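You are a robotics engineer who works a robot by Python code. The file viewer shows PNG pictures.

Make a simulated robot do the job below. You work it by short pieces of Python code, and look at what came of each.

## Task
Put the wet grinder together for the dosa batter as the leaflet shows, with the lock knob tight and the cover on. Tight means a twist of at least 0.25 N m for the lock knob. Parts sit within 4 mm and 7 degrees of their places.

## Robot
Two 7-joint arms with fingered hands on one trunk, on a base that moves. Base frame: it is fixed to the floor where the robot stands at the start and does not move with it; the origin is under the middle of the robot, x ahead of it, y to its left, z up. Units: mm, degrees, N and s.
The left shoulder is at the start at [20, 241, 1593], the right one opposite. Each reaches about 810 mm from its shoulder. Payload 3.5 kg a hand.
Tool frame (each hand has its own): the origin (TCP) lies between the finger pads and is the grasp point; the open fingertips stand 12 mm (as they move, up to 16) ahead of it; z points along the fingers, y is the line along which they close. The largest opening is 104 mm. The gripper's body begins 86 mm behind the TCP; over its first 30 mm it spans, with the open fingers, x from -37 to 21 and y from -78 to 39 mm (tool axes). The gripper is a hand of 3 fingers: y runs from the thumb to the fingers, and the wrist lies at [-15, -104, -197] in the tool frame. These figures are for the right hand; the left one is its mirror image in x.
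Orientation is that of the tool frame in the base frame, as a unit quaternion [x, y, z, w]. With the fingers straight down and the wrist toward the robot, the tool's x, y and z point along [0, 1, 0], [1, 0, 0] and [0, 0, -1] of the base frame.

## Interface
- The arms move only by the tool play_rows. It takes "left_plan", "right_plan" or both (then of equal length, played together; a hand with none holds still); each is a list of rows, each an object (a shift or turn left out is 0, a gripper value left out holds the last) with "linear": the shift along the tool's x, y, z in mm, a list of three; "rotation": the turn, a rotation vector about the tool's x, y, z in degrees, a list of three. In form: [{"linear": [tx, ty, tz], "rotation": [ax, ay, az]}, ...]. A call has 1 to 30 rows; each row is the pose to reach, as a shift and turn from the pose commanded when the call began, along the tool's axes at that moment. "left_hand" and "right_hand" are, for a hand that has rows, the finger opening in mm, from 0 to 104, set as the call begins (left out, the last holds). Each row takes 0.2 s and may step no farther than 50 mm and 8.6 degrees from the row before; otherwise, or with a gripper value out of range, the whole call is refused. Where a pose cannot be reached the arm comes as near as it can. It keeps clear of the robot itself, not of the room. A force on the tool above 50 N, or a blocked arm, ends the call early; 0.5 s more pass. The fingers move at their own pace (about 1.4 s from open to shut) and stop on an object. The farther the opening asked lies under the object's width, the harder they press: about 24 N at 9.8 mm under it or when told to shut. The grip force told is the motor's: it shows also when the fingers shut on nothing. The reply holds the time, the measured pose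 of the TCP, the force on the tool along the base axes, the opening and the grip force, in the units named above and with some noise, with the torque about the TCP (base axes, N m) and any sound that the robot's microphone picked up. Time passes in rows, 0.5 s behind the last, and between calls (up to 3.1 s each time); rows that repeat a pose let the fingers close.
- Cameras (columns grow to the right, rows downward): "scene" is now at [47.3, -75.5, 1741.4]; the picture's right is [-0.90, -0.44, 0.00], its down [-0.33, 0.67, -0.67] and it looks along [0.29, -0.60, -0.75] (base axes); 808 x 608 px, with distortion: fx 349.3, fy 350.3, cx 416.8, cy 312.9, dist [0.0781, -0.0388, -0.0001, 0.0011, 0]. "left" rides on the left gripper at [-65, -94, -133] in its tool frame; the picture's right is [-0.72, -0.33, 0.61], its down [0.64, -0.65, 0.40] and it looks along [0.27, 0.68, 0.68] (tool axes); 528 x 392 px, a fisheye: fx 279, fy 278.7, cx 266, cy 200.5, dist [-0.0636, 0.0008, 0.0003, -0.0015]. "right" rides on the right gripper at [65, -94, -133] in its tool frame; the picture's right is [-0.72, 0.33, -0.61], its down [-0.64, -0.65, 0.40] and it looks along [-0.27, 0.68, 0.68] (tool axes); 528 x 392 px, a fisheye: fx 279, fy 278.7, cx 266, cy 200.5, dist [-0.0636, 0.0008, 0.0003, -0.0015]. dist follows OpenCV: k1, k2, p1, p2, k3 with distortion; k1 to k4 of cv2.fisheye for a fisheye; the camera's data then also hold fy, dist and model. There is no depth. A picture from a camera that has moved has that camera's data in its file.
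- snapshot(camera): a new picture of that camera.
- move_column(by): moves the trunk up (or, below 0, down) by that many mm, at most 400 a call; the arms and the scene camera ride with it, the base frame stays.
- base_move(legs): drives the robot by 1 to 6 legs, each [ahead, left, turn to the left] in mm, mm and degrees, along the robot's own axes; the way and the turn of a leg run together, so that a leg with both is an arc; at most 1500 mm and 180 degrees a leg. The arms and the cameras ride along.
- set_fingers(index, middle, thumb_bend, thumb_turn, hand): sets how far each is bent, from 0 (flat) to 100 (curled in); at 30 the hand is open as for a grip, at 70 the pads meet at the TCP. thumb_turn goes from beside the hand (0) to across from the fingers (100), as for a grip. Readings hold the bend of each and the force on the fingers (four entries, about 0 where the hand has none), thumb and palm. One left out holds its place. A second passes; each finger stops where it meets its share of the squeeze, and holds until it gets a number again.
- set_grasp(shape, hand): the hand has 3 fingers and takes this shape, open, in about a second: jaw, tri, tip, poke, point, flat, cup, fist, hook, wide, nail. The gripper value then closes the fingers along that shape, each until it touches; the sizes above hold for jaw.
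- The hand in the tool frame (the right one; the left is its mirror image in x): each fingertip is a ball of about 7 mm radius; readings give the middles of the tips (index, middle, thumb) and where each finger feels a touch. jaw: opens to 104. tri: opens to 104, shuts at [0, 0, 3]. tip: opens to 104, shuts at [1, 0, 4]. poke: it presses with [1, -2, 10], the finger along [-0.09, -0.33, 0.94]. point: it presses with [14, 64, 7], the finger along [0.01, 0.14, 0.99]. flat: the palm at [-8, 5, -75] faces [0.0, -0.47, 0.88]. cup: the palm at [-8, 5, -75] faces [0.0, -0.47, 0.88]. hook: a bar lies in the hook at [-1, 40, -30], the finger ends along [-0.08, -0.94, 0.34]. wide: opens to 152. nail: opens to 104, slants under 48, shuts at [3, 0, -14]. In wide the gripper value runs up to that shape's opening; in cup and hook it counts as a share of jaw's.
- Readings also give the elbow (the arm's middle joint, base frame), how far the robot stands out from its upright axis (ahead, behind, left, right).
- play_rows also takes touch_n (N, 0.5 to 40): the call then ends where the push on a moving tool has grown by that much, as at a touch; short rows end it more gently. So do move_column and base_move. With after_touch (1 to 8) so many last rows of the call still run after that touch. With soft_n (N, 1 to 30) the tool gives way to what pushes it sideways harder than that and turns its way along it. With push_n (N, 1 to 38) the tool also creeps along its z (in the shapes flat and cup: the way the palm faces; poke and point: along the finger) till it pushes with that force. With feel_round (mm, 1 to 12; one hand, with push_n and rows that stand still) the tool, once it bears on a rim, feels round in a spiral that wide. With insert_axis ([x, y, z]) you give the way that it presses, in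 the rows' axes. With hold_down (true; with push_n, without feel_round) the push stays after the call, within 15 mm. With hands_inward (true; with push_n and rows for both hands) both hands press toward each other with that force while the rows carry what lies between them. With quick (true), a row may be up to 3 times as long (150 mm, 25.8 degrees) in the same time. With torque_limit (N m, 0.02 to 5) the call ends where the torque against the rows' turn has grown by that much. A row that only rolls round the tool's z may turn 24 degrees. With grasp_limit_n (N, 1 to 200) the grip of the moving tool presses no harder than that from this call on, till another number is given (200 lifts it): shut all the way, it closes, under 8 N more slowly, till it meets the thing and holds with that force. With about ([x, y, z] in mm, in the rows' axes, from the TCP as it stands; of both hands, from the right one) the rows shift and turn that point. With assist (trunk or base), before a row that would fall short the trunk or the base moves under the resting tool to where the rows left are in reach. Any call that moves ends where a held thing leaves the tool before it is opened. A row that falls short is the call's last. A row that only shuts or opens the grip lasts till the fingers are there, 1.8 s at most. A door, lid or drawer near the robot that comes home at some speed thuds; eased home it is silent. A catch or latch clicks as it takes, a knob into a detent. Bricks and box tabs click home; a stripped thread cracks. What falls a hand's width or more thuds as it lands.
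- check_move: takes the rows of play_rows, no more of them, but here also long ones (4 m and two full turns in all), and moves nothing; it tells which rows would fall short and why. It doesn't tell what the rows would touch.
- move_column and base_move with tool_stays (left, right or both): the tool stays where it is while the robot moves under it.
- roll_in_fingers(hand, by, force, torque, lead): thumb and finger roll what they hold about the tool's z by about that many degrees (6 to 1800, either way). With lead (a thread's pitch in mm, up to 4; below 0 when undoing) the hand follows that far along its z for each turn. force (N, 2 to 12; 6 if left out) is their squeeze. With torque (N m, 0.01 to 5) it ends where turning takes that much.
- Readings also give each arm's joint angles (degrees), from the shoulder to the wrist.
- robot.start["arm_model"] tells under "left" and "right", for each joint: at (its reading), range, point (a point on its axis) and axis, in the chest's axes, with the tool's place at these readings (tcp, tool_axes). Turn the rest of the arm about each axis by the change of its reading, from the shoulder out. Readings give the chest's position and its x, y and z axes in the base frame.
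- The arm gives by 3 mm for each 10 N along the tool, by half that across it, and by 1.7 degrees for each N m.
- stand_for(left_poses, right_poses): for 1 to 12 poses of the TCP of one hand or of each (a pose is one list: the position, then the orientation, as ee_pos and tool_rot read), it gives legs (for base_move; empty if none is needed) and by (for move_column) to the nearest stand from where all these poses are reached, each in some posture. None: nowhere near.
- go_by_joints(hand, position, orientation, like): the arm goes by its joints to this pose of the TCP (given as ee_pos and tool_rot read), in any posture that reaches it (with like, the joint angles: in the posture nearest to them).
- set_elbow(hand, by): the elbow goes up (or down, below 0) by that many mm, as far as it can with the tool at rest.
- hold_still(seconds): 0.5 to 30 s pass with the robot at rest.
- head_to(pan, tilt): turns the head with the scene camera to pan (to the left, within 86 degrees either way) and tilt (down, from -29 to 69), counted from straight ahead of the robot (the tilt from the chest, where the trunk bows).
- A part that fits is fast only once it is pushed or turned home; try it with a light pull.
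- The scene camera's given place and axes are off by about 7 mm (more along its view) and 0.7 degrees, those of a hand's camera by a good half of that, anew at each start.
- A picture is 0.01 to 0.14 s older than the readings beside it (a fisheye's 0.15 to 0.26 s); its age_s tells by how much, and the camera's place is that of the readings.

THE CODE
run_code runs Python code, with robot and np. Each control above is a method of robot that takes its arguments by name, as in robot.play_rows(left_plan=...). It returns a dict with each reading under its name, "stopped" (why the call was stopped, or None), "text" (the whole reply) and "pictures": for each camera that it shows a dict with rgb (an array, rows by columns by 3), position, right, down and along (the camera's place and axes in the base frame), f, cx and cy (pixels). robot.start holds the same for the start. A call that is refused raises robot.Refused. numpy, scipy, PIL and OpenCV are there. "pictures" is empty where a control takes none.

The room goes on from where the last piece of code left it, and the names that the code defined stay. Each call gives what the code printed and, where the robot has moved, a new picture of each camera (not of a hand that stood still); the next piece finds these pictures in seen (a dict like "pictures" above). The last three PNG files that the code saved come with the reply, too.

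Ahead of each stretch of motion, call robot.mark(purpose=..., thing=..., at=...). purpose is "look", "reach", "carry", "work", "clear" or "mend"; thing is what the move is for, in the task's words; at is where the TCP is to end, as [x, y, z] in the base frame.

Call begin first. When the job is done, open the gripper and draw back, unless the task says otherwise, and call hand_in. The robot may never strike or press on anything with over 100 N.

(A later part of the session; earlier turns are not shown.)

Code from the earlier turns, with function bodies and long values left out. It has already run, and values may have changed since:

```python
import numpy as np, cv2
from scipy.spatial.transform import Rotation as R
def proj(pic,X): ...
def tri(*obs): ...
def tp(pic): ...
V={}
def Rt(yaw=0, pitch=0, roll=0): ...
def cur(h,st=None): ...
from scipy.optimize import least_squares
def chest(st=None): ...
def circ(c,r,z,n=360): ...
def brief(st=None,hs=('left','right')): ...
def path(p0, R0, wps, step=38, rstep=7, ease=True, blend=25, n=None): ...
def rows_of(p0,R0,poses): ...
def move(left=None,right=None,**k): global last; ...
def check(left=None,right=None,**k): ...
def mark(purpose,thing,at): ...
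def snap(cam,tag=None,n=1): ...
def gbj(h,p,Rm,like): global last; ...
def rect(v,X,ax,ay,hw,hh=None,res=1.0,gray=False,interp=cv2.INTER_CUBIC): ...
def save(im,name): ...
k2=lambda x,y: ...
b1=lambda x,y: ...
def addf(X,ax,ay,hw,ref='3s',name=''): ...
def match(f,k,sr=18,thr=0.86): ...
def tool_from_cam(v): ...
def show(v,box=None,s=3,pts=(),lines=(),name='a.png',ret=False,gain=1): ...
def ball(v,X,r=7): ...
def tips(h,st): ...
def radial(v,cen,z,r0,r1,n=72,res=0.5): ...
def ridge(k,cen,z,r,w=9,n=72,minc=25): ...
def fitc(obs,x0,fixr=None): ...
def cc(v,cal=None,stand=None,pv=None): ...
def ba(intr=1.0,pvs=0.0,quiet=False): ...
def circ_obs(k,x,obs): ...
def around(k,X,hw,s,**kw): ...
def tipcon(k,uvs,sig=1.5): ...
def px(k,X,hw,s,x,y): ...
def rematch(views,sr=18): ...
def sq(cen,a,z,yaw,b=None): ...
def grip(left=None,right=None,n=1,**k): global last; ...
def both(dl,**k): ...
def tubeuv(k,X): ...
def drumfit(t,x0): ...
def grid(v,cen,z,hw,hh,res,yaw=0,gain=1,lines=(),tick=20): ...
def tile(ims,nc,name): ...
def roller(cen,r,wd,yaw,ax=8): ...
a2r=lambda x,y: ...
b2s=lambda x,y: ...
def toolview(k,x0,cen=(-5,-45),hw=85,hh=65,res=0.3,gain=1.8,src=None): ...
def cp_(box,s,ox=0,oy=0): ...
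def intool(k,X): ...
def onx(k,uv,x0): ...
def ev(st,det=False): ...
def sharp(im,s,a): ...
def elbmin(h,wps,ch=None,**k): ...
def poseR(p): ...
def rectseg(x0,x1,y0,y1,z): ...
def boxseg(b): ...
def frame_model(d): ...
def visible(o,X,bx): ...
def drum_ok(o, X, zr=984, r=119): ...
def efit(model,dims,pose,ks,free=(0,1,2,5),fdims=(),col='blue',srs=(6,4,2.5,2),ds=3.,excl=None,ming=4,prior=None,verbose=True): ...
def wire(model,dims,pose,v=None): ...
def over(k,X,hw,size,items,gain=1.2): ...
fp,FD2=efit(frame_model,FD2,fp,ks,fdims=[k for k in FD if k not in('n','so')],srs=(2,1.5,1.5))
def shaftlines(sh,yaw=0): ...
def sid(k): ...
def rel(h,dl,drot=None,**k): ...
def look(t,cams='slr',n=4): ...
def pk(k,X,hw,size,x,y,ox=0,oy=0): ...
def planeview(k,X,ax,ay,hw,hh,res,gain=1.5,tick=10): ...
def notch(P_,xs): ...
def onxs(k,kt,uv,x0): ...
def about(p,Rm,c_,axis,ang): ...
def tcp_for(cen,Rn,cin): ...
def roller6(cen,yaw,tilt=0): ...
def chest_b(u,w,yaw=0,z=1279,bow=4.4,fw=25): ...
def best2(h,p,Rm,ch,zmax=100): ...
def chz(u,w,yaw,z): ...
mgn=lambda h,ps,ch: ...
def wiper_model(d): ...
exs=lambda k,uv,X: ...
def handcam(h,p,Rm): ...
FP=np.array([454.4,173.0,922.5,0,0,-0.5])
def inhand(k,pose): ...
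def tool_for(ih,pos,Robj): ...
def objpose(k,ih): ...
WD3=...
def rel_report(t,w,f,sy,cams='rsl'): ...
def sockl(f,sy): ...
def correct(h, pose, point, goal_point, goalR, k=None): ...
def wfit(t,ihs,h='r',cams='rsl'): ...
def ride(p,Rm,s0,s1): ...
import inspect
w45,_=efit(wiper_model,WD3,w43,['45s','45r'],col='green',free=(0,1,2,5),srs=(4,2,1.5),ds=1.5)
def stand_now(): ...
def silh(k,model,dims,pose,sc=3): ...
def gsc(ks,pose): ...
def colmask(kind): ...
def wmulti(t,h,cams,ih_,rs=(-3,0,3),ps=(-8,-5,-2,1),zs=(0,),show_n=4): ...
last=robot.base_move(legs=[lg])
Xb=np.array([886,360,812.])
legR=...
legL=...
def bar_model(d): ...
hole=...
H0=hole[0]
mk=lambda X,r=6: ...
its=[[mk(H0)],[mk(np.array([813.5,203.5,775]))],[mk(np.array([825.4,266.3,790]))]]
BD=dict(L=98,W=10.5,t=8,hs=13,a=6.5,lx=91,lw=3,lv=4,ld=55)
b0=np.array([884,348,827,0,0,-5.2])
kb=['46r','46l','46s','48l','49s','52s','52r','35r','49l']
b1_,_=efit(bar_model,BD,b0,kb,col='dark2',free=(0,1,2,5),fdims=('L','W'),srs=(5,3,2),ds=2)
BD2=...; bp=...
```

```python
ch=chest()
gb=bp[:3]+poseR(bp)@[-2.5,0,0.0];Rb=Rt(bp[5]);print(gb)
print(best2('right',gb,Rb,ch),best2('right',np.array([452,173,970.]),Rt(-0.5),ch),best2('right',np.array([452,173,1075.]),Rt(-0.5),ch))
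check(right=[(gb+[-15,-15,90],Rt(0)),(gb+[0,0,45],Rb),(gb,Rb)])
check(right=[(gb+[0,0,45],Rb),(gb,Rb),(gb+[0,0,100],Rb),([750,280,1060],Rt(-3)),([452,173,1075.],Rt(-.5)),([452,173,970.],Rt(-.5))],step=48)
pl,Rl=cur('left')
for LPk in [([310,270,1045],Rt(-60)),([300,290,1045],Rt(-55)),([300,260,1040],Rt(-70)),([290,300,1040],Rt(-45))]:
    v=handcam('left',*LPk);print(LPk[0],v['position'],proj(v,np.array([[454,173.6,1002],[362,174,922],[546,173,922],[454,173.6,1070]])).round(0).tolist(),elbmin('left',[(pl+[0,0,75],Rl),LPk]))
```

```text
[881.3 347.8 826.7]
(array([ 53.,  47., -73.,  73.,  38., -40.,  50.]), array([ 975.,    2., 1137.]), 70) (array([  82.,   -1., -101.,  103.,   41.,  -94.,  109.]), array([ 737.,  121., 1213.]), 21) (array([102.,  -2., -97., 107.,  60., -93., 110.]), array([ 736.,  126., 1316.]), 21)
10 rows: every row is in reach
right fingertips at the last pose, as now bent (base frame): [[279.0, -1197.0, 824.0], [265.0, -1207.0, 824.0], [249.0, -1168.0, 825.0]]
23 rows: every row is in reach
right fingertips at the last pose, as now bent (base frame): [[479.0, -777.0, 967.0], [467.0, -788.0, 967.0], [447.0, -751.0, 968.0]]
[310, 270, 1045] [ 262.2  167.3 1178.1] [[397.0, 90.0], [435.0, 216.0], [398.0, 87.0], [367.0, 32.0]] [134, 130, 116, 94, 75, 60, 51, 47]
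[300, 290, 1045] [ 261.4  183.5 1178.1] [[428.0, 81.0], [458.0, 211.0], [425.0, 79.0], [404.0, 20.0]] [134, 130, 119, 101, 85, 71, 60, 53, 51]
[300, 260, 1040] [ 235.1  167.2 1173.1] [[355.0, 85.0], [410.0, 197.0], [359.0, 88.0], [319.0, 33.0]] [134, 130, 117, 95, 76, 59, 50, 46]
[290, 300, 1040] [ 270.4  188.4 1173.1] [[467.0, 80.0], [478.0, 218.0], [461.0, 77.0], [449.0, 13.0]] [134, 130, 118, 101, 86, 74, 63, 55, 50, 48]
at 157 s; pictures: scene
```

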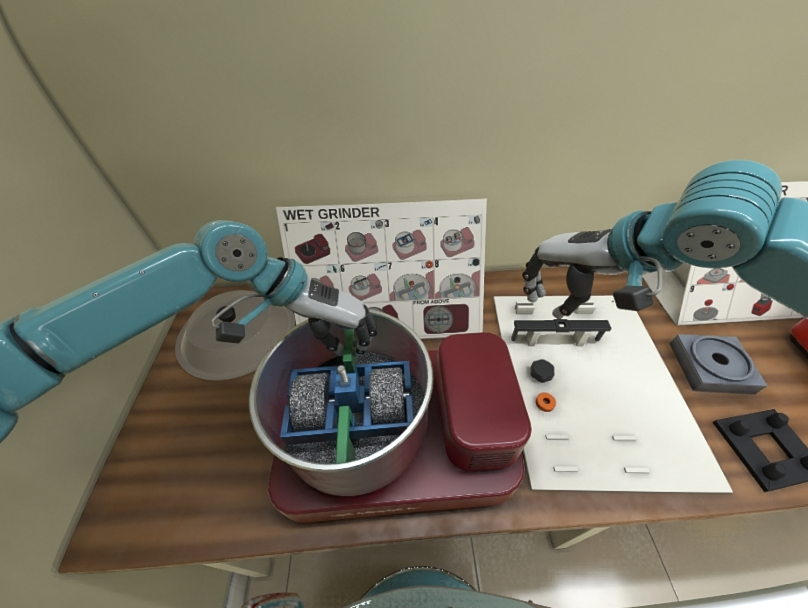

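```python
for LPk in [([355,290,1045],Rt(-70)),([350,280,1040],Rt(-72,8)),([340,320,1045],Rt(-65)),([365,270,1040],Rt(-78))]:
    v=handcam('left',*LPk);print(LPk[0],v['position'],proj(v,np.array([[454,173.6,1002],[362,174,922],[546,173,922],[454,173.6,1070]])).round(0).tolist(),elbmin('left',[(pl+[0,0,70],Rl),LPk]))
```

```text
[355, 290, 1045] [ 290.1  197.2 1178.1] [[406.0, 110.0], [455.0, 237.0], [394.0, 104.0], [376.0, 48.0]] [134, 130, 121, 106, 93, 85, 82]
[350, 280, 1040] [ 265.2  184.  1158.9] [[394.0, 116.0], [452.0, 243.0], [392.0, 119.0], [356.0, 54.0]] [134, 130, 118, 96, 78, 67, 63]
[340, 320, 1045] [ 283.5  221.9 1178.1] [[441.0, 91.0], [481.0, 222.0], [423.0, 89.0], [419.0, 27.0]] [134, 131, 123, 112, 102, 95, 91, 90]
[365, 270, 1040] [ 287.8  187.1 1173.1] [[370.0, 120.0], [435.0, 241.0], [361.0, 116.0], [332.0, 62.0]] [134, 129, 116, 98, 87, 83]
at 157 s; pictures: none, as the robot has not moved
```

```python
def playp(left=None,right=None,**k):
    global last
    d={h:list(p) for h,p in(('left',left),('right',right)) if p};n=max(len(p) for p in d.values())
    pl={h+'_plan':rows_of(*cur(h),p+[p[-1]]*(n-len(p))) for h,p in d.items()}
    if k.pop('dry',False): print(n,robot.check_move(**pl)['text']);return
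    last=robot.play_rows(**pl,**k);brief(hs=list(d));return last
LPk=([355,285,1045],Rt(-73))
Lp=[cur('left')]*2+path(*cur('left'),[(pl+[0,0,75],Rl),LPk],step=30)
Rp=path(*cur('right'),[(gb+[-15,-15,100],Rt(0)),(gb+[0,0,50],Rb),(gb,Rb)],step=34)
print(len(Lp),len(Rp))
playp(Lp,Rp,dry=True)
mark('reach','black bar',gb)
playp(Lp,Rp,left_hand=26,right_hand=48)
```

```text
10 11
11 every row is in reach
left fingertips at the last pose, as now bent (base frame): [[597.0, -790.0, 1040.0], [612.0, -799.0, 1040.0], [615.0, -772.0, 1041.0]]
right fingertips at the last pose, as now bent (base frame): [[279.0, -1197.0, 824.0], [265.0, -1207.0, 824.0], [249.0, -1168.0, 825.0]]
left p [ 355.   286.2 1041.9] ypr [-73.1   0.2   0.2] F [-0.8 -0.   0.1] Tq [0.03, 0.02, -0.04] w 24.4 g 0.0 ff [0.1, 0.1, 0.0, 0.1, 0.1, 0.0] elb [  91.   42. 1199.] q [70.0, 46.0, -62.0, 92.0, 94.0, -69.0, -35.0]
right p [881.6 347.5 826.6] ypr [-5.2  0.2  0.2] F [-0.3  0.6  0.7] Tq [-0.02, -0.02, 0.0] w 46.6 g 0.1 ff [0.0, 0.1, 0.1, 0.1, 0.2, 0.0] elb [ 959.  -19. 1099.] q [39.0, 42.0, -48.0, 73.0, 33.0, -46.0, 36.0]
  | left joints allow a turn about the tool's z of: [130.0, -210.0]
  | right joints allow a turn about the tool's z of: [90.0, -60.0]
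  | stops so far: 2
at 160 s; pictures: scene, right, left
```

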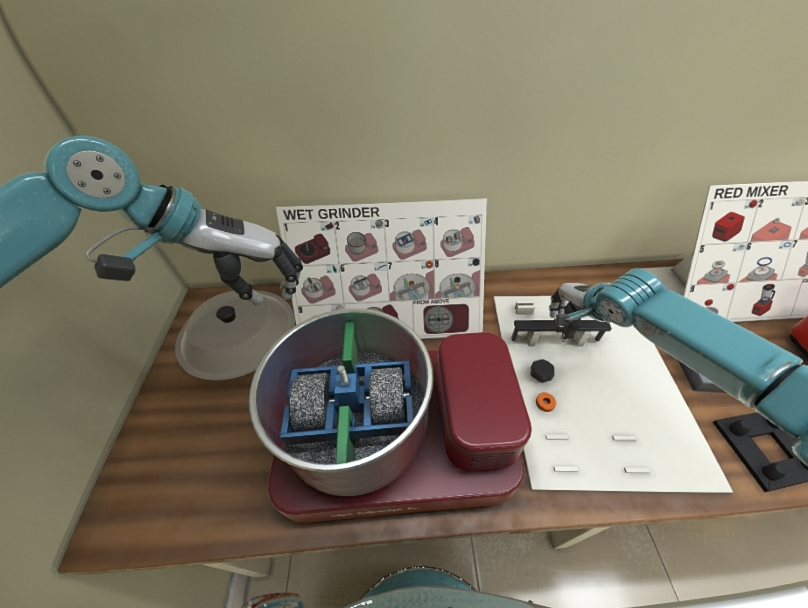

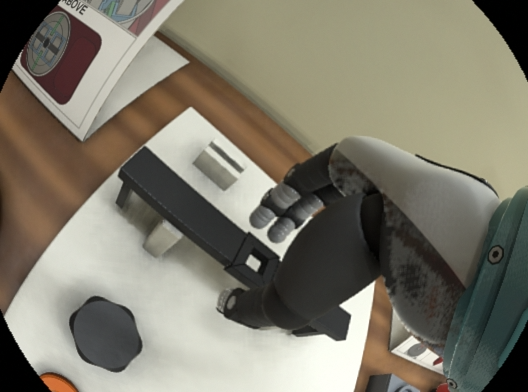

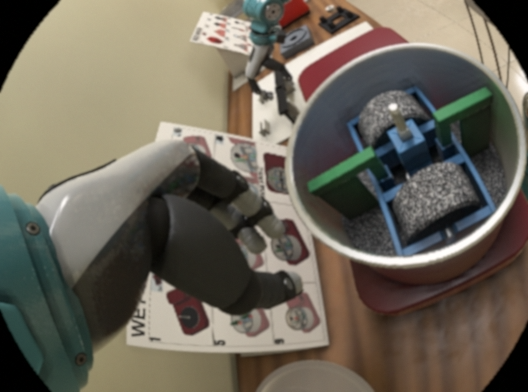

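```python
look('53')
print(tool_from_cam(V['53r'])[0])
b53,_=efit(bar_model,BD2,bp,['53r','53s'],col='dark2',free=(0,1,2,5),srs=(4,3,2,1.5),ds=1.5);print(inhand('53r',b53)[0])
b53r,_=efit(bar_model,BD2,bp,['53r'],col='dark2',free=(0,1,2,5),srs=(4,3,2,1.5),ds=1.5);print(inhand('53r',b53r)[0])
b53r2,_=efit(bar_model,BD2,bp,['53r','52r'],col='dark2',free=(0,1,2,5),srs=(4,3,2,1.5),ds=1.5);print(inhand('53r',b53r2)[0])
f53,_=efit(frame_model,FD2,FP,['53s','53l'],free=(0,1,2,5),srs=(4,2,1.5))
wf53,_=efit(wiper_model,WD3,[454.8,214.7,962.3,0,0,-90.5],['53s','53l'],col='green',free=(0,1,2,3,4,5),srs=(4,2,1.5),ds=1.5)
wn53,_=efit(wiper_model,WD3,w45,['53s','53l'],col='green',free=(0,1,2,3,4,5),srs=(4,2,1.5),ds=1.5)
tile([over('53r',bp[:3],150,700,[(bar_model,BD2,b53)],gain=1.6),over('53l',f53[:3]+[0,0,20],100,700,[(frame_model,FD2,f53),(wiper_model,WD3,wf53),(wiper_model,WD3,wn53)],gain=1.6)],2,'a.png')
print(last['right_fingertips'])
```

```text
[881.4 348.7 826.5]
pose [885.01, 347.86, 824.81, 0.0, 0.0, -5.26] {'53r': (485, 0.29), '53s': (577, 0.26)} {}
[-3.7 -0.5  1.7]
pose [885.1, 347.7, 824.92, 0.0, 0.0, -5.23] {'53r': (478, 0.23)} {}
[-3.8 -0.7  1.6]
pose [885.07, 347.89, 824.94, 0.0, 0.0, -5.18] {'53r': (485, 0.33), '52r': (534, 0.33)} {}
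[-3.7 -0.5  1.6]
pose [454.18, 172.48, 921.32, 0.0, 0.0, -0.79] {'53s': (485, 0.32), '53l': (338, 0.52)} {}
pose [455.17, 216.56, 963.72, -0.29, -2.42, -90.52] {'53s': (268, 0.25), '53l': (254, 0.26)} {}
pose [454.26, 128.68, 963.54, -0.31, -3.29, 89.76] {'53s': (236, 0.28), '53l': (256, 0.25)} {}
[[5.3, 30.7, 3.8], [-10.5, 30.9, 4.5], [0.2, -31.8, 3.3]]
at 160 s; pictures: a.png
```

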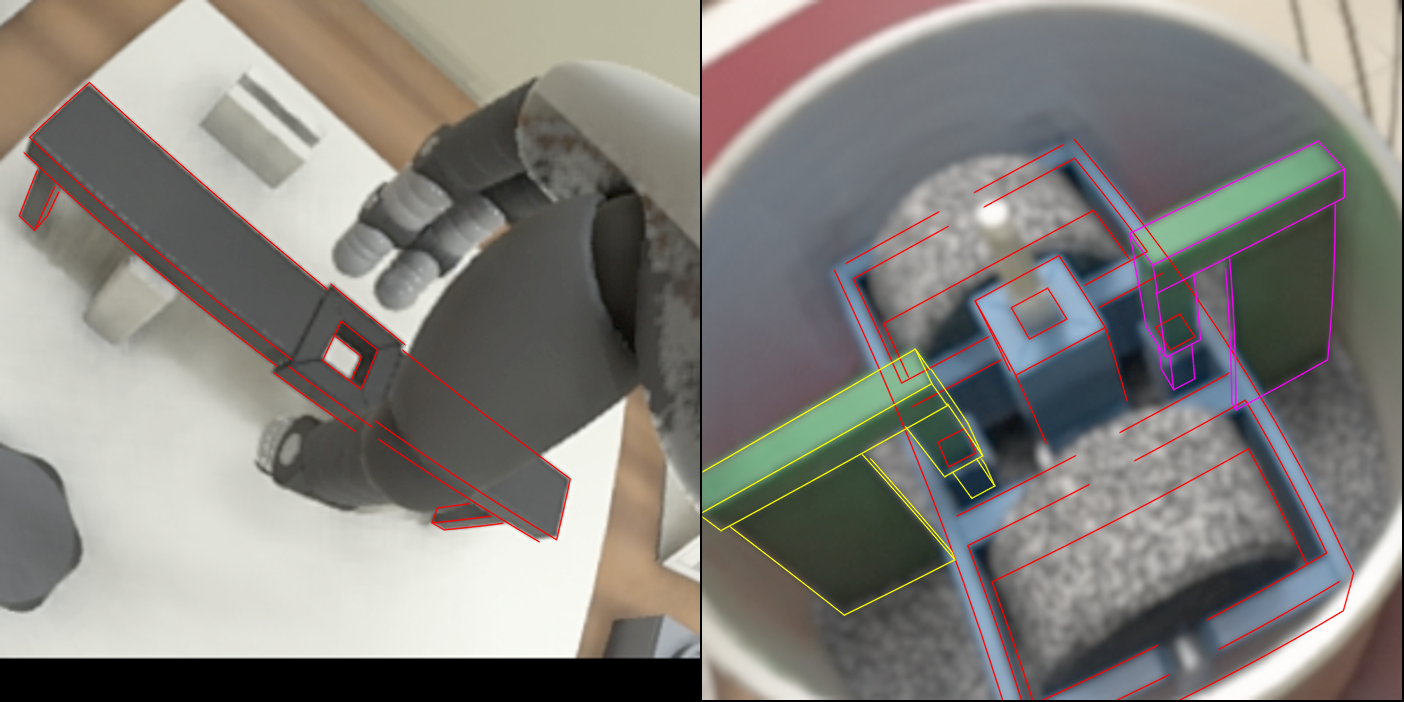

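```python
rel('right',[[1.0,-0.5,-1.2]],n=1,hold=3,right_hand=20.5)
print(last['right_fingertips'])
look('54','rs')
b54,_=efit(bar_model,BD2,b53,['54r','54s'],col='dark2',free=(0,1,2,3,4,5),srs=(4,3,2,1.5),ds=1.5);ihB=inhand('54r',b54);print(ihB[0])
tile([over('54r',bp[:3],150,700,[(bar_model,BD2,b54)],gain=1.6)],1,'a.png')
```

```text
right p [882.3 348.  826.3] ypr [-5.2  0.2  0.2] F [-0.3 -0.1 -0.9] Tq [0.07, 0.0, 0.01] w 25.2 g 13.2 ff [7.9, 3.6, 0.0, 0.1, 11.5, 0.1] elb [ 959.  -19. 1099.] q [39.0, 42.0, -48.0, 73.0, 33.0, -46.0, 36.0]
  | left_mean force: [-0.42, -0.14, 0.07]
  | right_mean force: [-0.34, 0.08, 0.01]
  | right_touch: [[5.4, 12.3, 4.0], [-11.6, 13.0, 3.9], [0.0, -15.3, 1.3]]
  | right joints allow a turn about the tool's z of: [90.0, -60.0]
  | stops so far: 2
[[6.0, 16.7, 4.0], [-10.9, 18.5, 3.2], [0.4, -20.1, 2.0]]
pose [884.43, 347.93, 826.51, 0.52, -1.01, -5.9] {'54r': (454, 0.38), '54s': (591, 0.43)} {}
[-0.8 -0.1 -0.2]
at 161 s; pictures: scene, right, a.png
```

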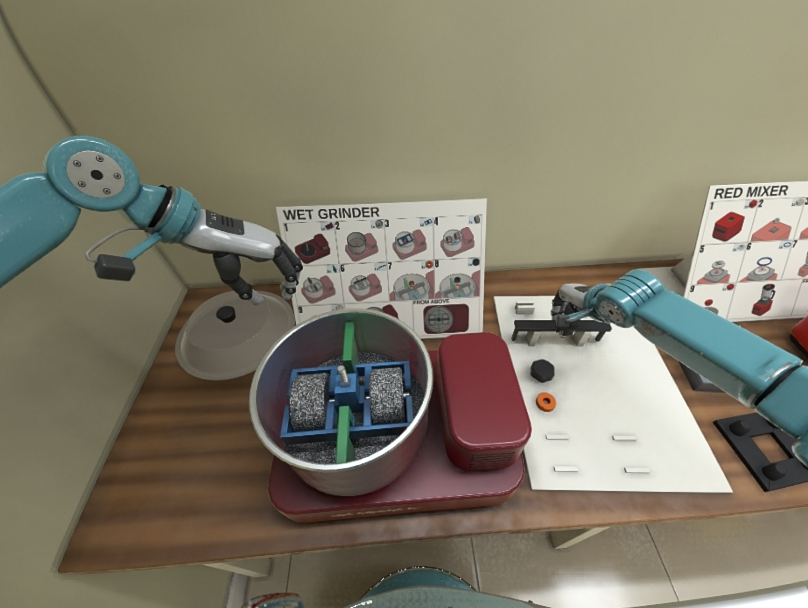

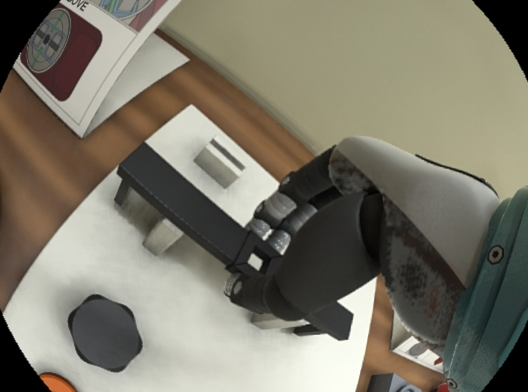

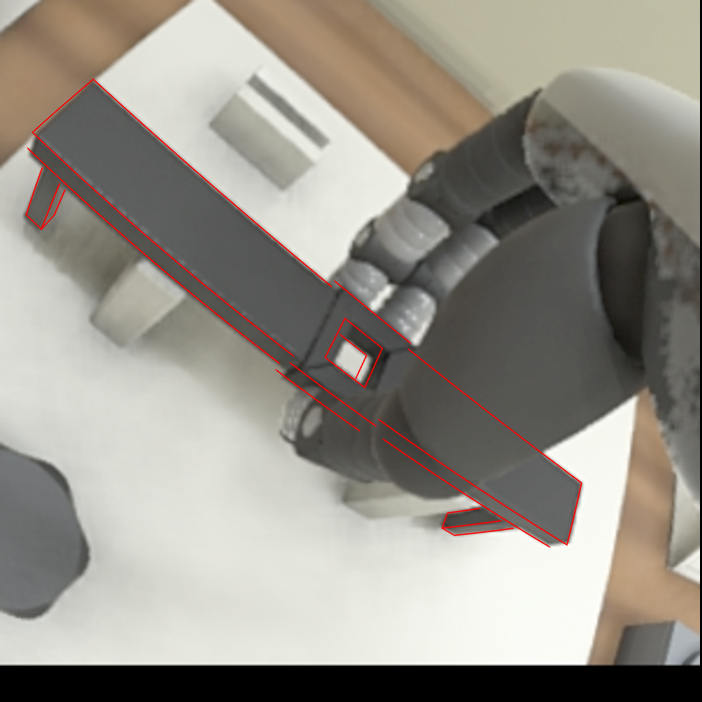

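```python
p,Rm=cur('right')
pt,Rn=tool_for((np.array([-1.5,-0.3,0.3]),R.from_euler('z',0,degrees=True).as_matrix()@Rt(0).T),[454.2,173.0,1017],poseR([0,0,0,0,0,-0.3]));print(pt)
Rw=[(p+[0,0,70],Rm),([805,285,1025],Rt(-3)),([690,215,1066],Rn),(pt+[0,0,50],Rn),(pt,Rn)]
check(right=Rw,step=36)
mark('carry','black bar',pt)
move(right=Rw,step=36,hold=1)
```

```text
[ 452.7  173.3 1017.3]
20 rows: every row is in reach
right fingertips at the last pose, as now bent (base frame): [[478.0, -776.0, 1012.0], [466.0, -788.0, 1012.0], [449.0, -752.0, 1015.0]]
right p [ 451.6  173.8 1016.5] ypr [-0.5 -0.2 -0.2] F [-0.5 -0.4 -0.9] Tq [0.01, 0.0, -0.02] w 23.9 g 9.2 ff [5.1, 2.3, 0.0, 0.0, 7.5, 0.0] elb [ 737.  126. 1235.] q [85.0, -1.0, -96.0, 105.0, 45.0, -98.0, 106.0]
  | right_touch: [[6.1, 11.7, 4.0], [-11.0, 13.2, 5.0], [-0.1, -15.9, 2.5]]
  | right joints allow a turn about the tool's z of: [70.0, -190.0]
  | stops so far: 2
at 166 s; pictures: scene, right
```

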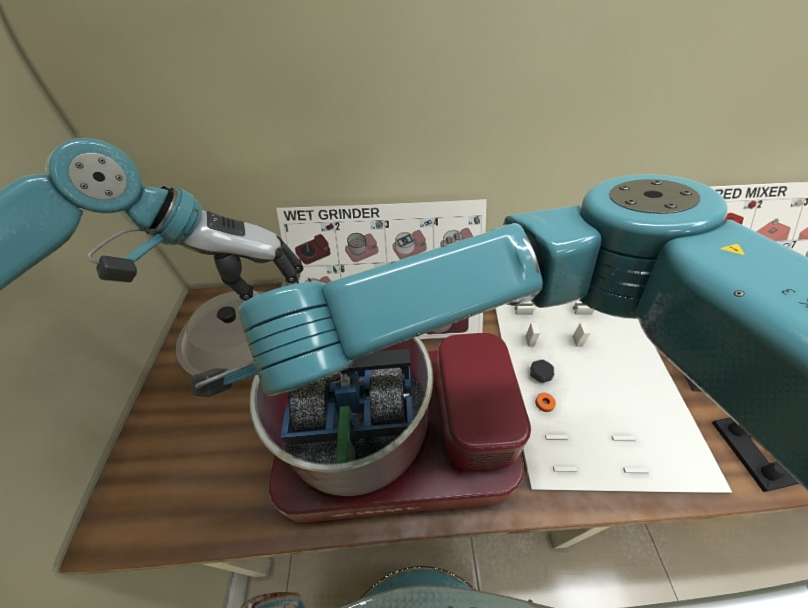

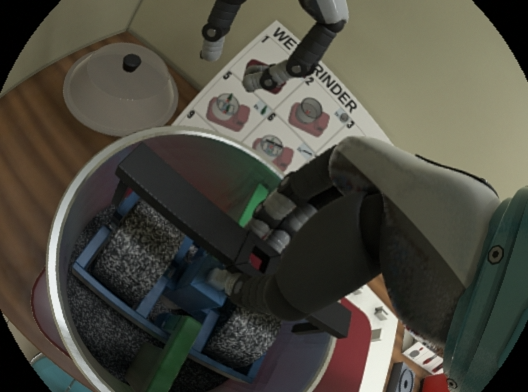

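```python
look('55',n=8)
print(tool_from_cam(V['55r'])[0])
b55,_=efit(bar_model,BD2,objpose('55r',ihB),['55r','55l'],col='dark2',free=(0,1,2,3,4,5),srs=(4,3,2,1.5),ds=1.5,ming=2);print(inhand('55r',b55)[0])
f55,_=efit(frame_model,FD2,FP,['55r','55l'],free=(0,1,5),srs=(4,2,1.5),ming=2)
shl=lambda f:[circ(np.r_[f[:2],1002.7],5) ,np.array([[f[0],f[1],962],[f[0],f[1],1002.7]])]
```

```text
[ 452.2  176.1 1016.8]
pose [452.54, 176.52, 1016.29, 0.85, -1.94, -1.16] {'55r': (399, 0.36), '55l': (348, 0.54)} {}
[-0.3  0.4  0.5]
pose [455.11, 173.46, 922.5, 0.0, 0.0, -0.44] {'55r': (257, 0.32), '55l': (216, 0.47)} {}
at 166 s; pictures: none, as the robot has not moved
```

```python
def cl(c,r,z): a=circ(c,r,z,48);return np.r_[a,a[:1]]
shl=lambda f:[cl(f,5,1002.7),cl(f,5,970)]
X=np.array([454,174,975.])
tile([over('55r',X,150,800,[(bar_model,BD2,b55),(frame_model,FD2,f55),shl(f55)],gain=2),over('55l',X,100,800,[(bar_model,BD2,b55),(frame_model,FD2,f55),shl(f55)],gain=2),over('55r',X+[0,0,25],45,800,[(bar_model,BD2,b55),[],shl(f55)],gain=2.2),over('55l',X+[0,0,25],35,800,[(bar_model,BD2,b55),[],shl(f55)],gain=2.2)],2,'a.png')
```

```text
at 166 s; pictures: a.png
```

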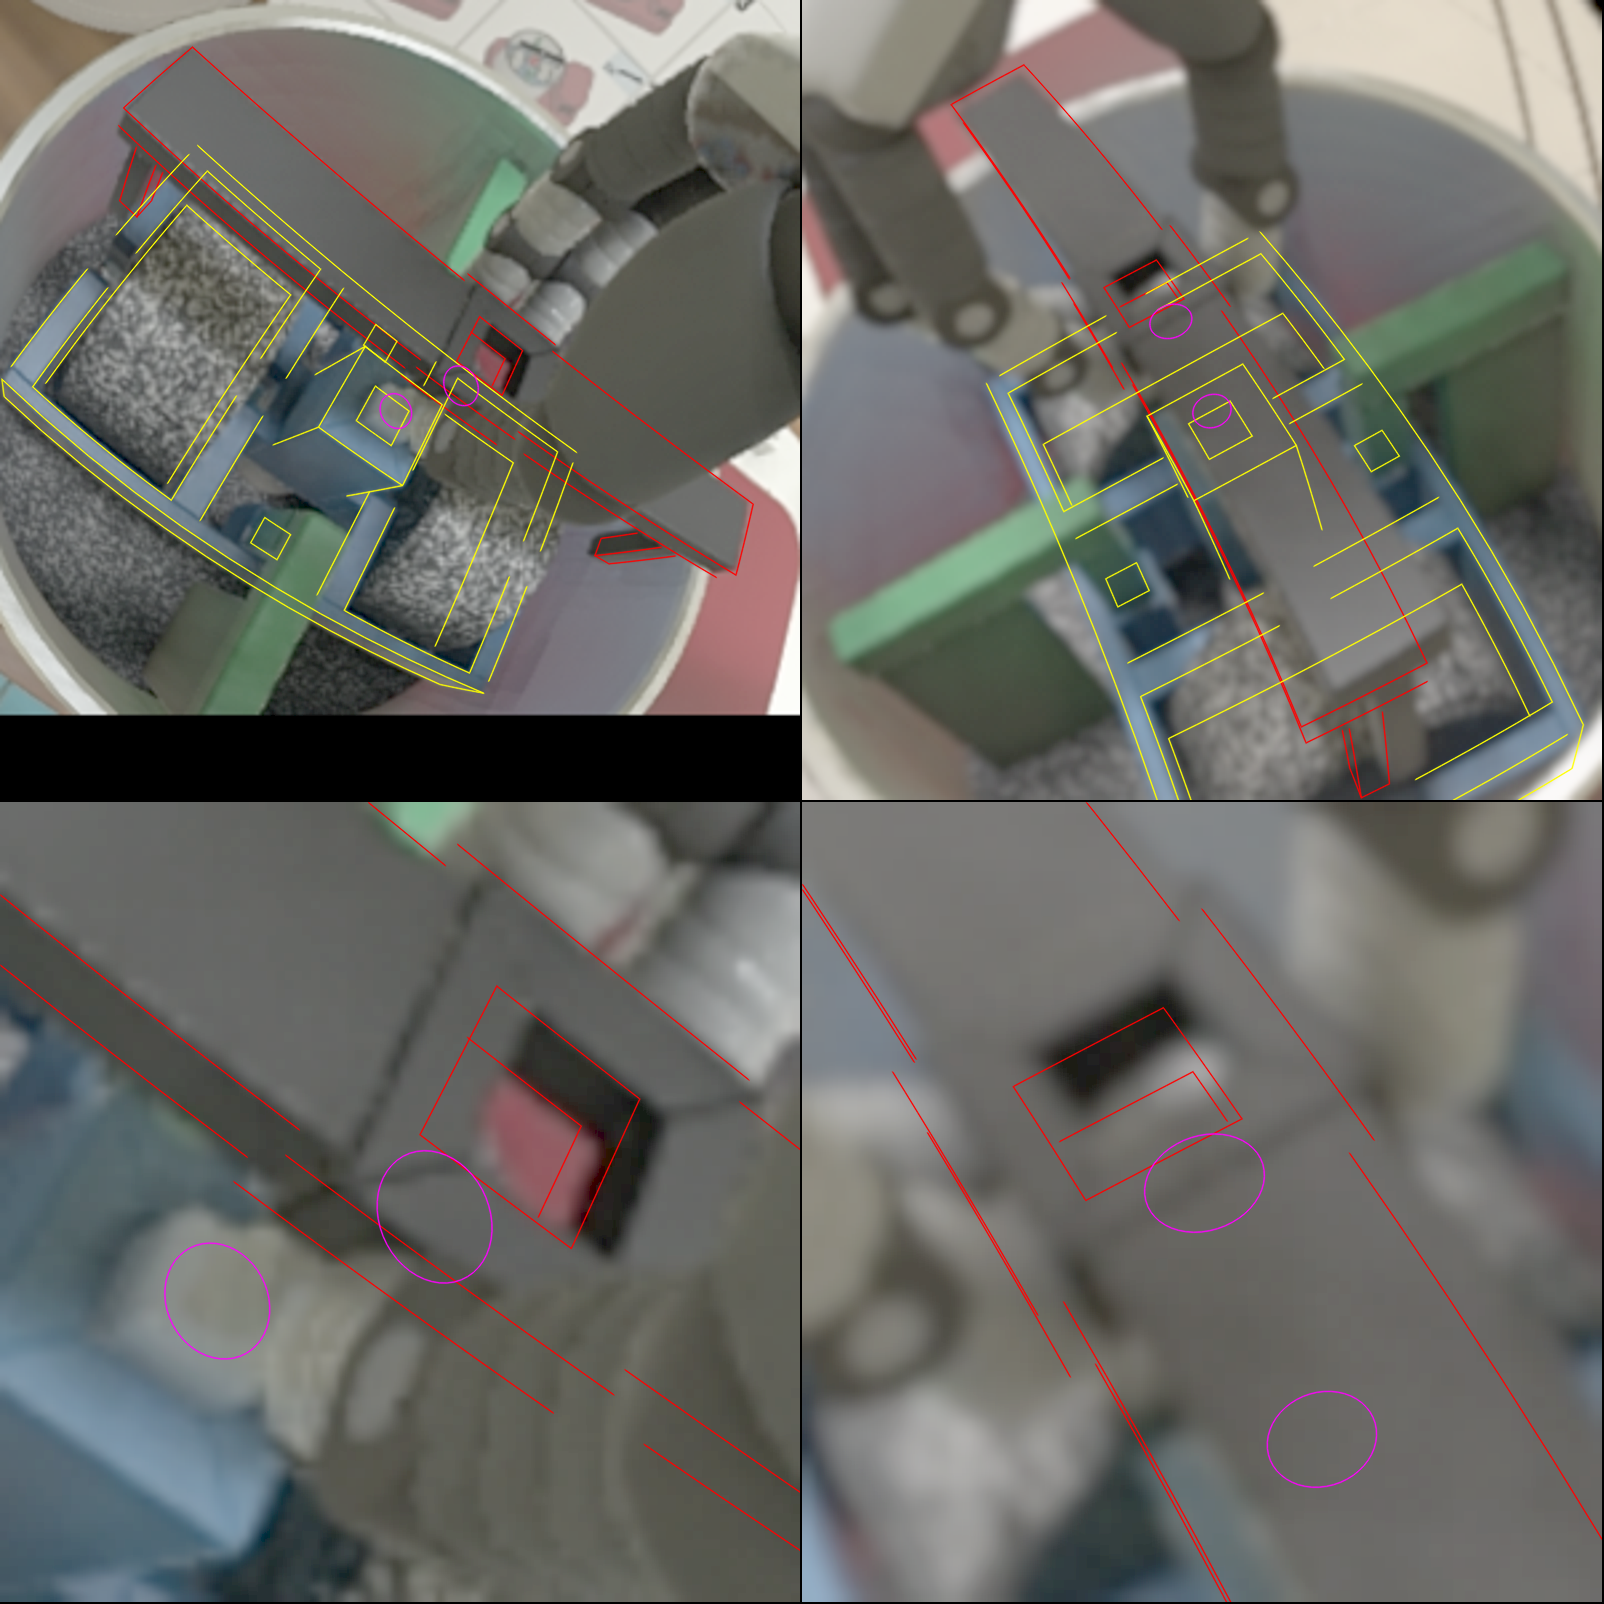

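```python
def pfit(pose,obs,free=(0,1,2,3,4,5)):
    pose=np.array(pose,float);free=list(free)
    def res(x):
        p=pose.copy();p[free]=x
        return np.concatenate([proj(v,poseR(p)@np.array(Xl,float)+p[:3])[0]-[a,b] for Xl,(v,a,b) in obs])
    s=least_squares(res,pose[free]);pose[free]=s.x;print(pose.round(2).tolist(),s.fun.round(1));return pose
L_,W_,a=BD2['L'],BD2['W'],BD2['a'];X2=X+[0,0,25]
ob=[((-L_,W_,0),pk('55r',X,150,800,193,47)),((-L_,-W_,0),pk('55r',X,150,800,124,108)),((L_,W_,0),pk('55r',X,150,800,753,505)),((L_,-W_,0),pk('55r',X,150,800,737,573)),
((-a,a,0),pk('55r',X2,45,800,538,1014,0,802)),((a,a,0),pk('55r',X2,45,800,665,1120,0,802)),((a,-a,0),pk('55r',X2,45,800,607,1262,0,802)),
((-L_,W_,0),pk('55l',X,100,800,1321,684,802)),((-L_,-W_,0),pk('55l',X,100,800,1446,620,802)),((L_,W_,0),pk('55l',X,100,800,951,104,802)),((a,a,0),pk('55l',X2,35,800,1025,1045,802,802)),((a,-a,0),pk('55l',X2,35,800,1180,970,802,802))]
b55=pfit(b55,ob)
b55r=pfit(b55,ob[:7]);b55r,_=efit(bar_model,BD2,b55r,['55r'],col='dark2',free=(0,1,2,3,4,5),srs=(2,1.5,1.5),ds=1.5,ming=2);print(inhand('55r',b55r)[0])
b55,_=efit(bar_model,BD2,b55,['55r','55l'],col='dark2',free=(0,1,2,3,4,5),srs=(2,1.5,1.5),ds=1.5,ming=2);print(inhand('55r',b55)[0])
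for k in ['55r','55l','55s']:
    a_,_=efit(bar_model,BD2,b55,[k],col='dark2',free=(0,1,5),srs=(2,1.5),ds=1.5,ming=2);c_,_=efit(frame_model,FD2,f55,[k],free=(0,1,5),srs=(2,1.5),ming=2);print(k,a_-c_)
tile([over('55r',X,150,800,[(bar_model,BD2,b55),[],shl(f55)],gain=2),over('55l',X,100,800,[(bar_model,BD2,b55),[],shl(f55)],gain=2)],2,'a.png')
```

```text
[454.25, 174.46, 1019.15, 0.3, 0.44, 0.47] [-0.5 -1.1 -1.   0.7 -0.3 -0.3 -0.   0.8 -1.2 -0.5  0.4  0.2 -0.1  1.7 -0.7  1.1 -0.6 -0.5 -0.5  0.7 -1.1 -0.4 -1.7 -1.1]
[454.5, 175.19, 1018.63, -1.2, 0.16, 0.28] [ 0.3 -0.4  0.2  0.4 -0.4 -0.5  0.5  0.4 -1.2 -0.8  0.4 -0.2  0.2  1.1]
pose [454.79, 175.43, 1018.47, -2.5, 0.92, 1.09] {'55r': (486, 0.29)} {}
[-2.6 -0.6 -1.6]
pose [454.44, 174.33, 1019.25, -0.37, 0.52, 0.83] {'55r': (466, 0.27), '55l': (451, 0.41)} {}
[-2.2 -1.7 -2.4]
pose [454.48, 174.34, 1019.25, -0.37, 0.52, 0.88] {'55r': (468, 0.29)} {}
pose [455.3, 173.47, 922.5, 0.0, 0.0, -0.45] {'55r': (261, 0.25)} {}
55r [-0.8  0.9 96.8 -0.4  0.5  1.3]
pose [452.73, 174.34, 1019.25, -0.37, 0.52, 0.71] {'55l': (482, 0.34)} {}
pose [453.47, 173.3, 922.5, 0.0, 0.0, -0.58] {'55l': (254, 0.39)} {}
55l [-0.7  1.  96.8 -0.4  0.5  1.3]
pose [452.68, 173.45, 1019.25, -0.37, 0.52, 0.07] {'55s': (278, 0.38)} {}
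pose [454.39, 171.55, 922.5, 0.0, 0.0, -0.69] {'55s': (361, 0.26)} {}
55s [-1.7  1.9 96.8 -0.4  0.5  0.8]
at 166 s; pictures: a.png
```

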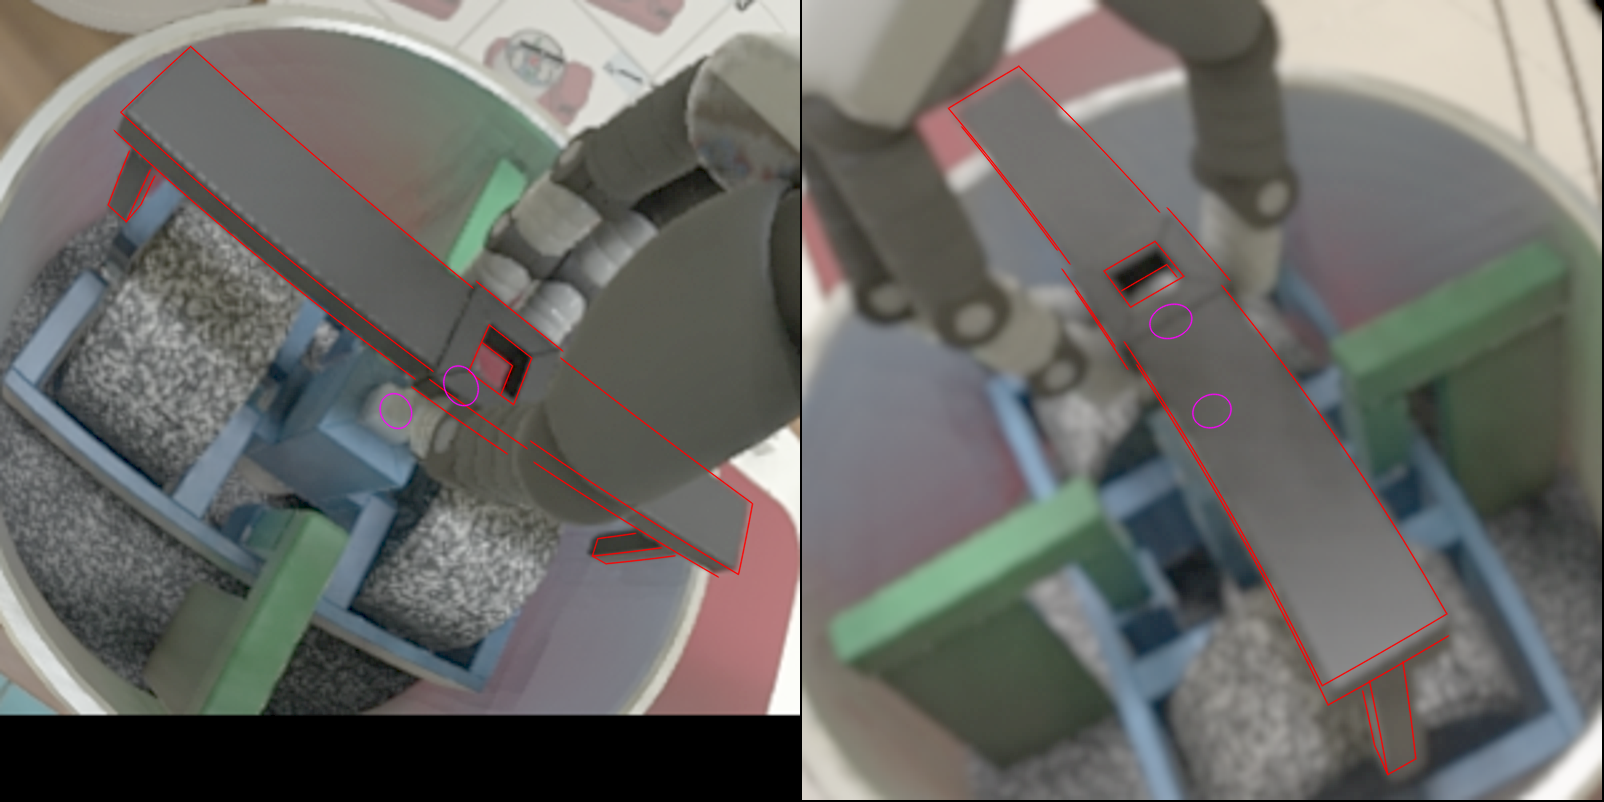

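```python
ihB=inhand('55r',b55)
p,Rm=cur('right');Rn=R.from_euler('z',-1.1,degrees=True).as_matrix()@Rm
mark('carry','black bar',p+[0.5,-1.4,-35])
move(right=[(p+[0.5,-1.4,-4],Rn),(p+[0.5,-1.4,-35],Rn)],step=5,touch_n=3,blend=2)
print(last['stopped'])
```

```text
right p [451.4 173.3 982.3] ypr [-1.4 -0.2 -0.2] F [-0.   0.6  0.4] Tq [0.01, 0.01, -0.01] w 22.7 g 6.1 ff [5.0, 2.1, 0.1, 0.0, 7.2, 0.1] elb [ 737.  119. 1209.] q [82.0, -1.0, -99.0, 103.0, 41.0, -96.0, 107.0]
  | right_touch: [[5.1, 12.9, 3.8], [-11.0, 12.9, 4.2], [-0.1, -15.5, 2.5]]
  | right joints allow a turn about the tool's z of: [70.0, -80.0]
  | stops so far: 2
None
at 168 s; pictures: scene, right
```

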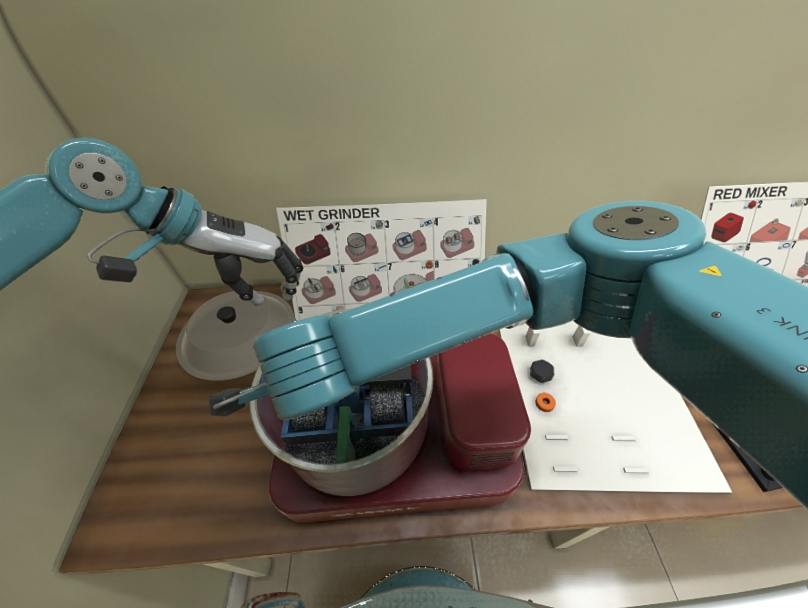

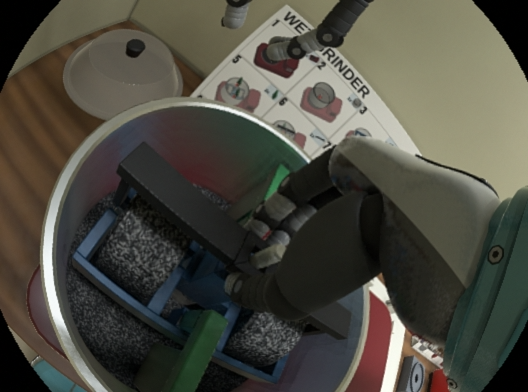

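```python
look('56',n=8)
print(tool_from_cam(V['56r'])[0])
b56,_=efit(bar_model,BD2,objpose('56r',ihB),['56r','56l','56s'],col='dark2',free=(0,1,2,3,4,5),srs=(2.5,2,1.5,1.5),ds=1.5,ming=2);print(inhand('56r',b56)[0])
f56,_=efit(frame_model,FD2,f55,['56r','56l'],free=(0,1,5),srs=(3,2,1.5),ming=2)
for k in ['56r','56l','56s']:
    a_,_=efit(bar_model,BD2,b56,[k],col='dark2',free=(0,1,5),srs=(2,1.5),ds=1.5,ming=2,verbose=False);c_,_=efit(frame_model,FD2,f56,[k],free=(0,1,5),srs=(2,1.5),ming=2,verbose=False);print(k,a_-c_)
X=np.array([454,174,960.]);XL=np.array([363,174,925.])
tile([over('56r',X,150,800,[(bar_model,BD2,b56),[],shl(f56)],gain=2),over('56l',X,100,800,[(bar_model,BD2,b56),[],shl(f56)],gain=2),over('56r',XL,35,800,[(bar_model,BD2,b56),(frame_model,FD2,f56)],gain=2.2),over('56l',XL,35,800,[(bar_model,BD2,b56),(frame_model,FD2,f56)],gain=2.2)],2,'a.png')
```

```text
[452.2 172.4 982.6]
pose [454.08, 172.12, 983.31, -0.93, 0.22, -0.61] {'56r': (439, 0.4), '56l': (440, 0.46), '56s': (201, 0.51)} {}
[-1.9 -0.3 -0.7]
pose [454.15, 172.26, 922.5, 0.0, 0.0, -0.33] {'56r': (206, 0.3), '56l': (175, 0.66)} {}
56r [-0.7  0.1 60.8 -0.9  0.2 -0.2]
56l [ 0.4 -1.1 60.8 -0.9  0.2  0.3]
56s [-1.1 -0.  60.8 -0.9  0.2 -0.3]
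at 168 s; pictures: a.png
```

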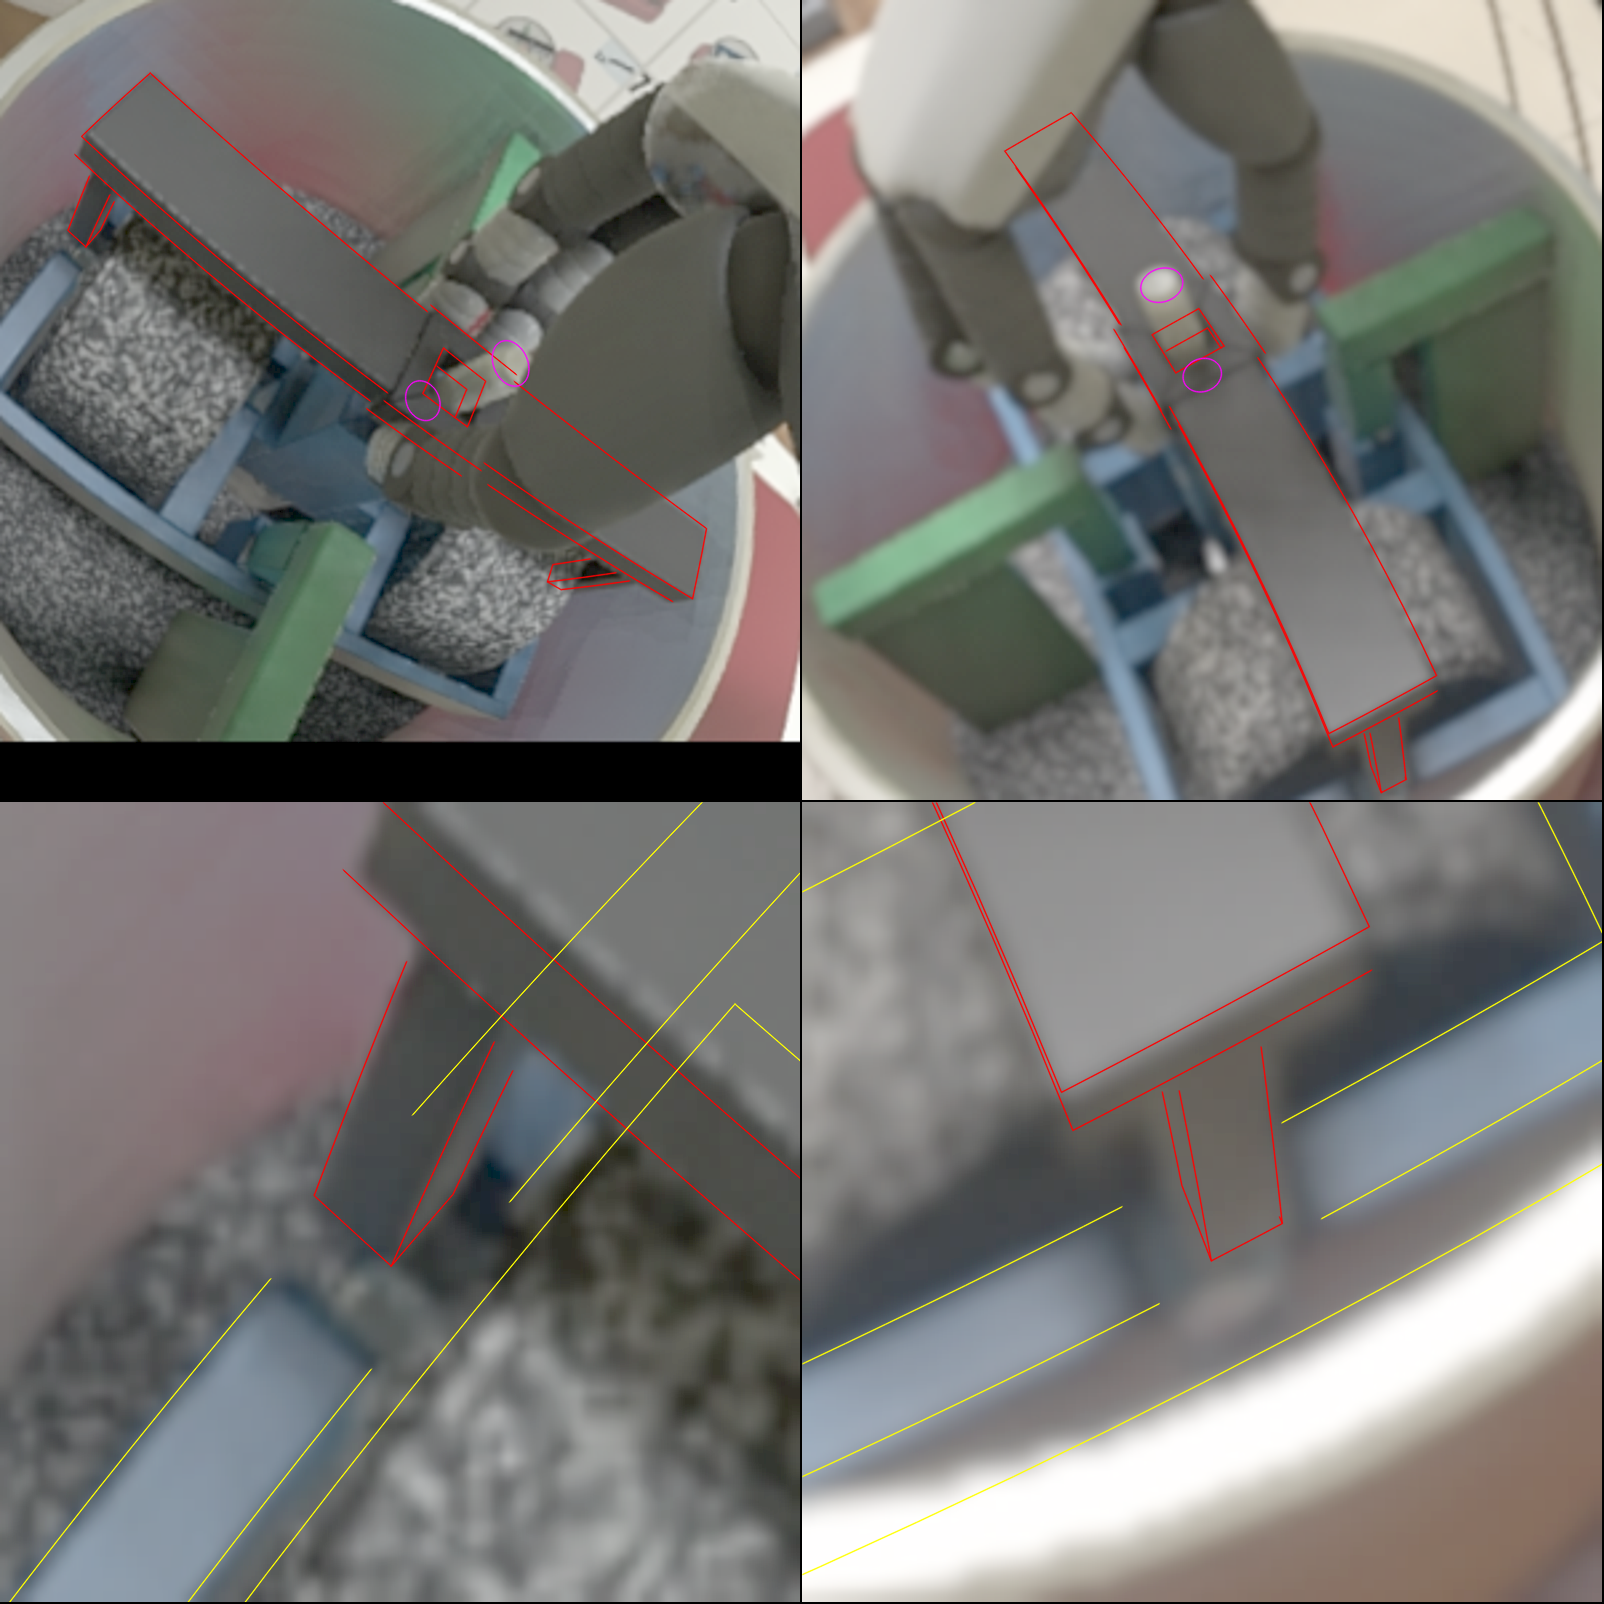

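```python
rel('right',[[0.4,0.6,-2],[0.4,0.6,-17]],step=4,touch_n=3,blend=1)
print(last['stopped'])
```

```text
STOPPED: stopped in row 6 (right hand): the force on the tool changed by as much as was asked; the commanded pose now lies on the row's line, as far along as the tool got
right p [453.5 173.9 970.3] ypr [-1.4 -0.2 -0.2] F [ 0.8 -0.5  1. ] Tq [0.02, 0.02, 0.01] w 24.1 g 7.2 ff [4.1, 2.1, 0.0, 0.0, 5.9, 0.0] elb [ 734.  123. 1210.] q [82.0, -2.0, -101.0, 103.0, 40.0, -95.0, 108.0]
  | right_touch: [[6.2, 12.3, 5.1], [-11.4, 12.9, 5.1], [0.0, -15.1, 3.0]]
  | right joints allow a turn about the tool's z of: [70.0, -80.0]
  | stops so far: 2
  | stopped in row 6 (right hand): the force on the tool changed by as much as was asked; the commanded pose now lies on the row's line, as far along as the tool got
stopped in row 6 (right hand): the force on the tool changed by as much as was asked; the commanded pose now lies on the row's line, as far along as the tool got
at 170 s; pictures: scene, right
```

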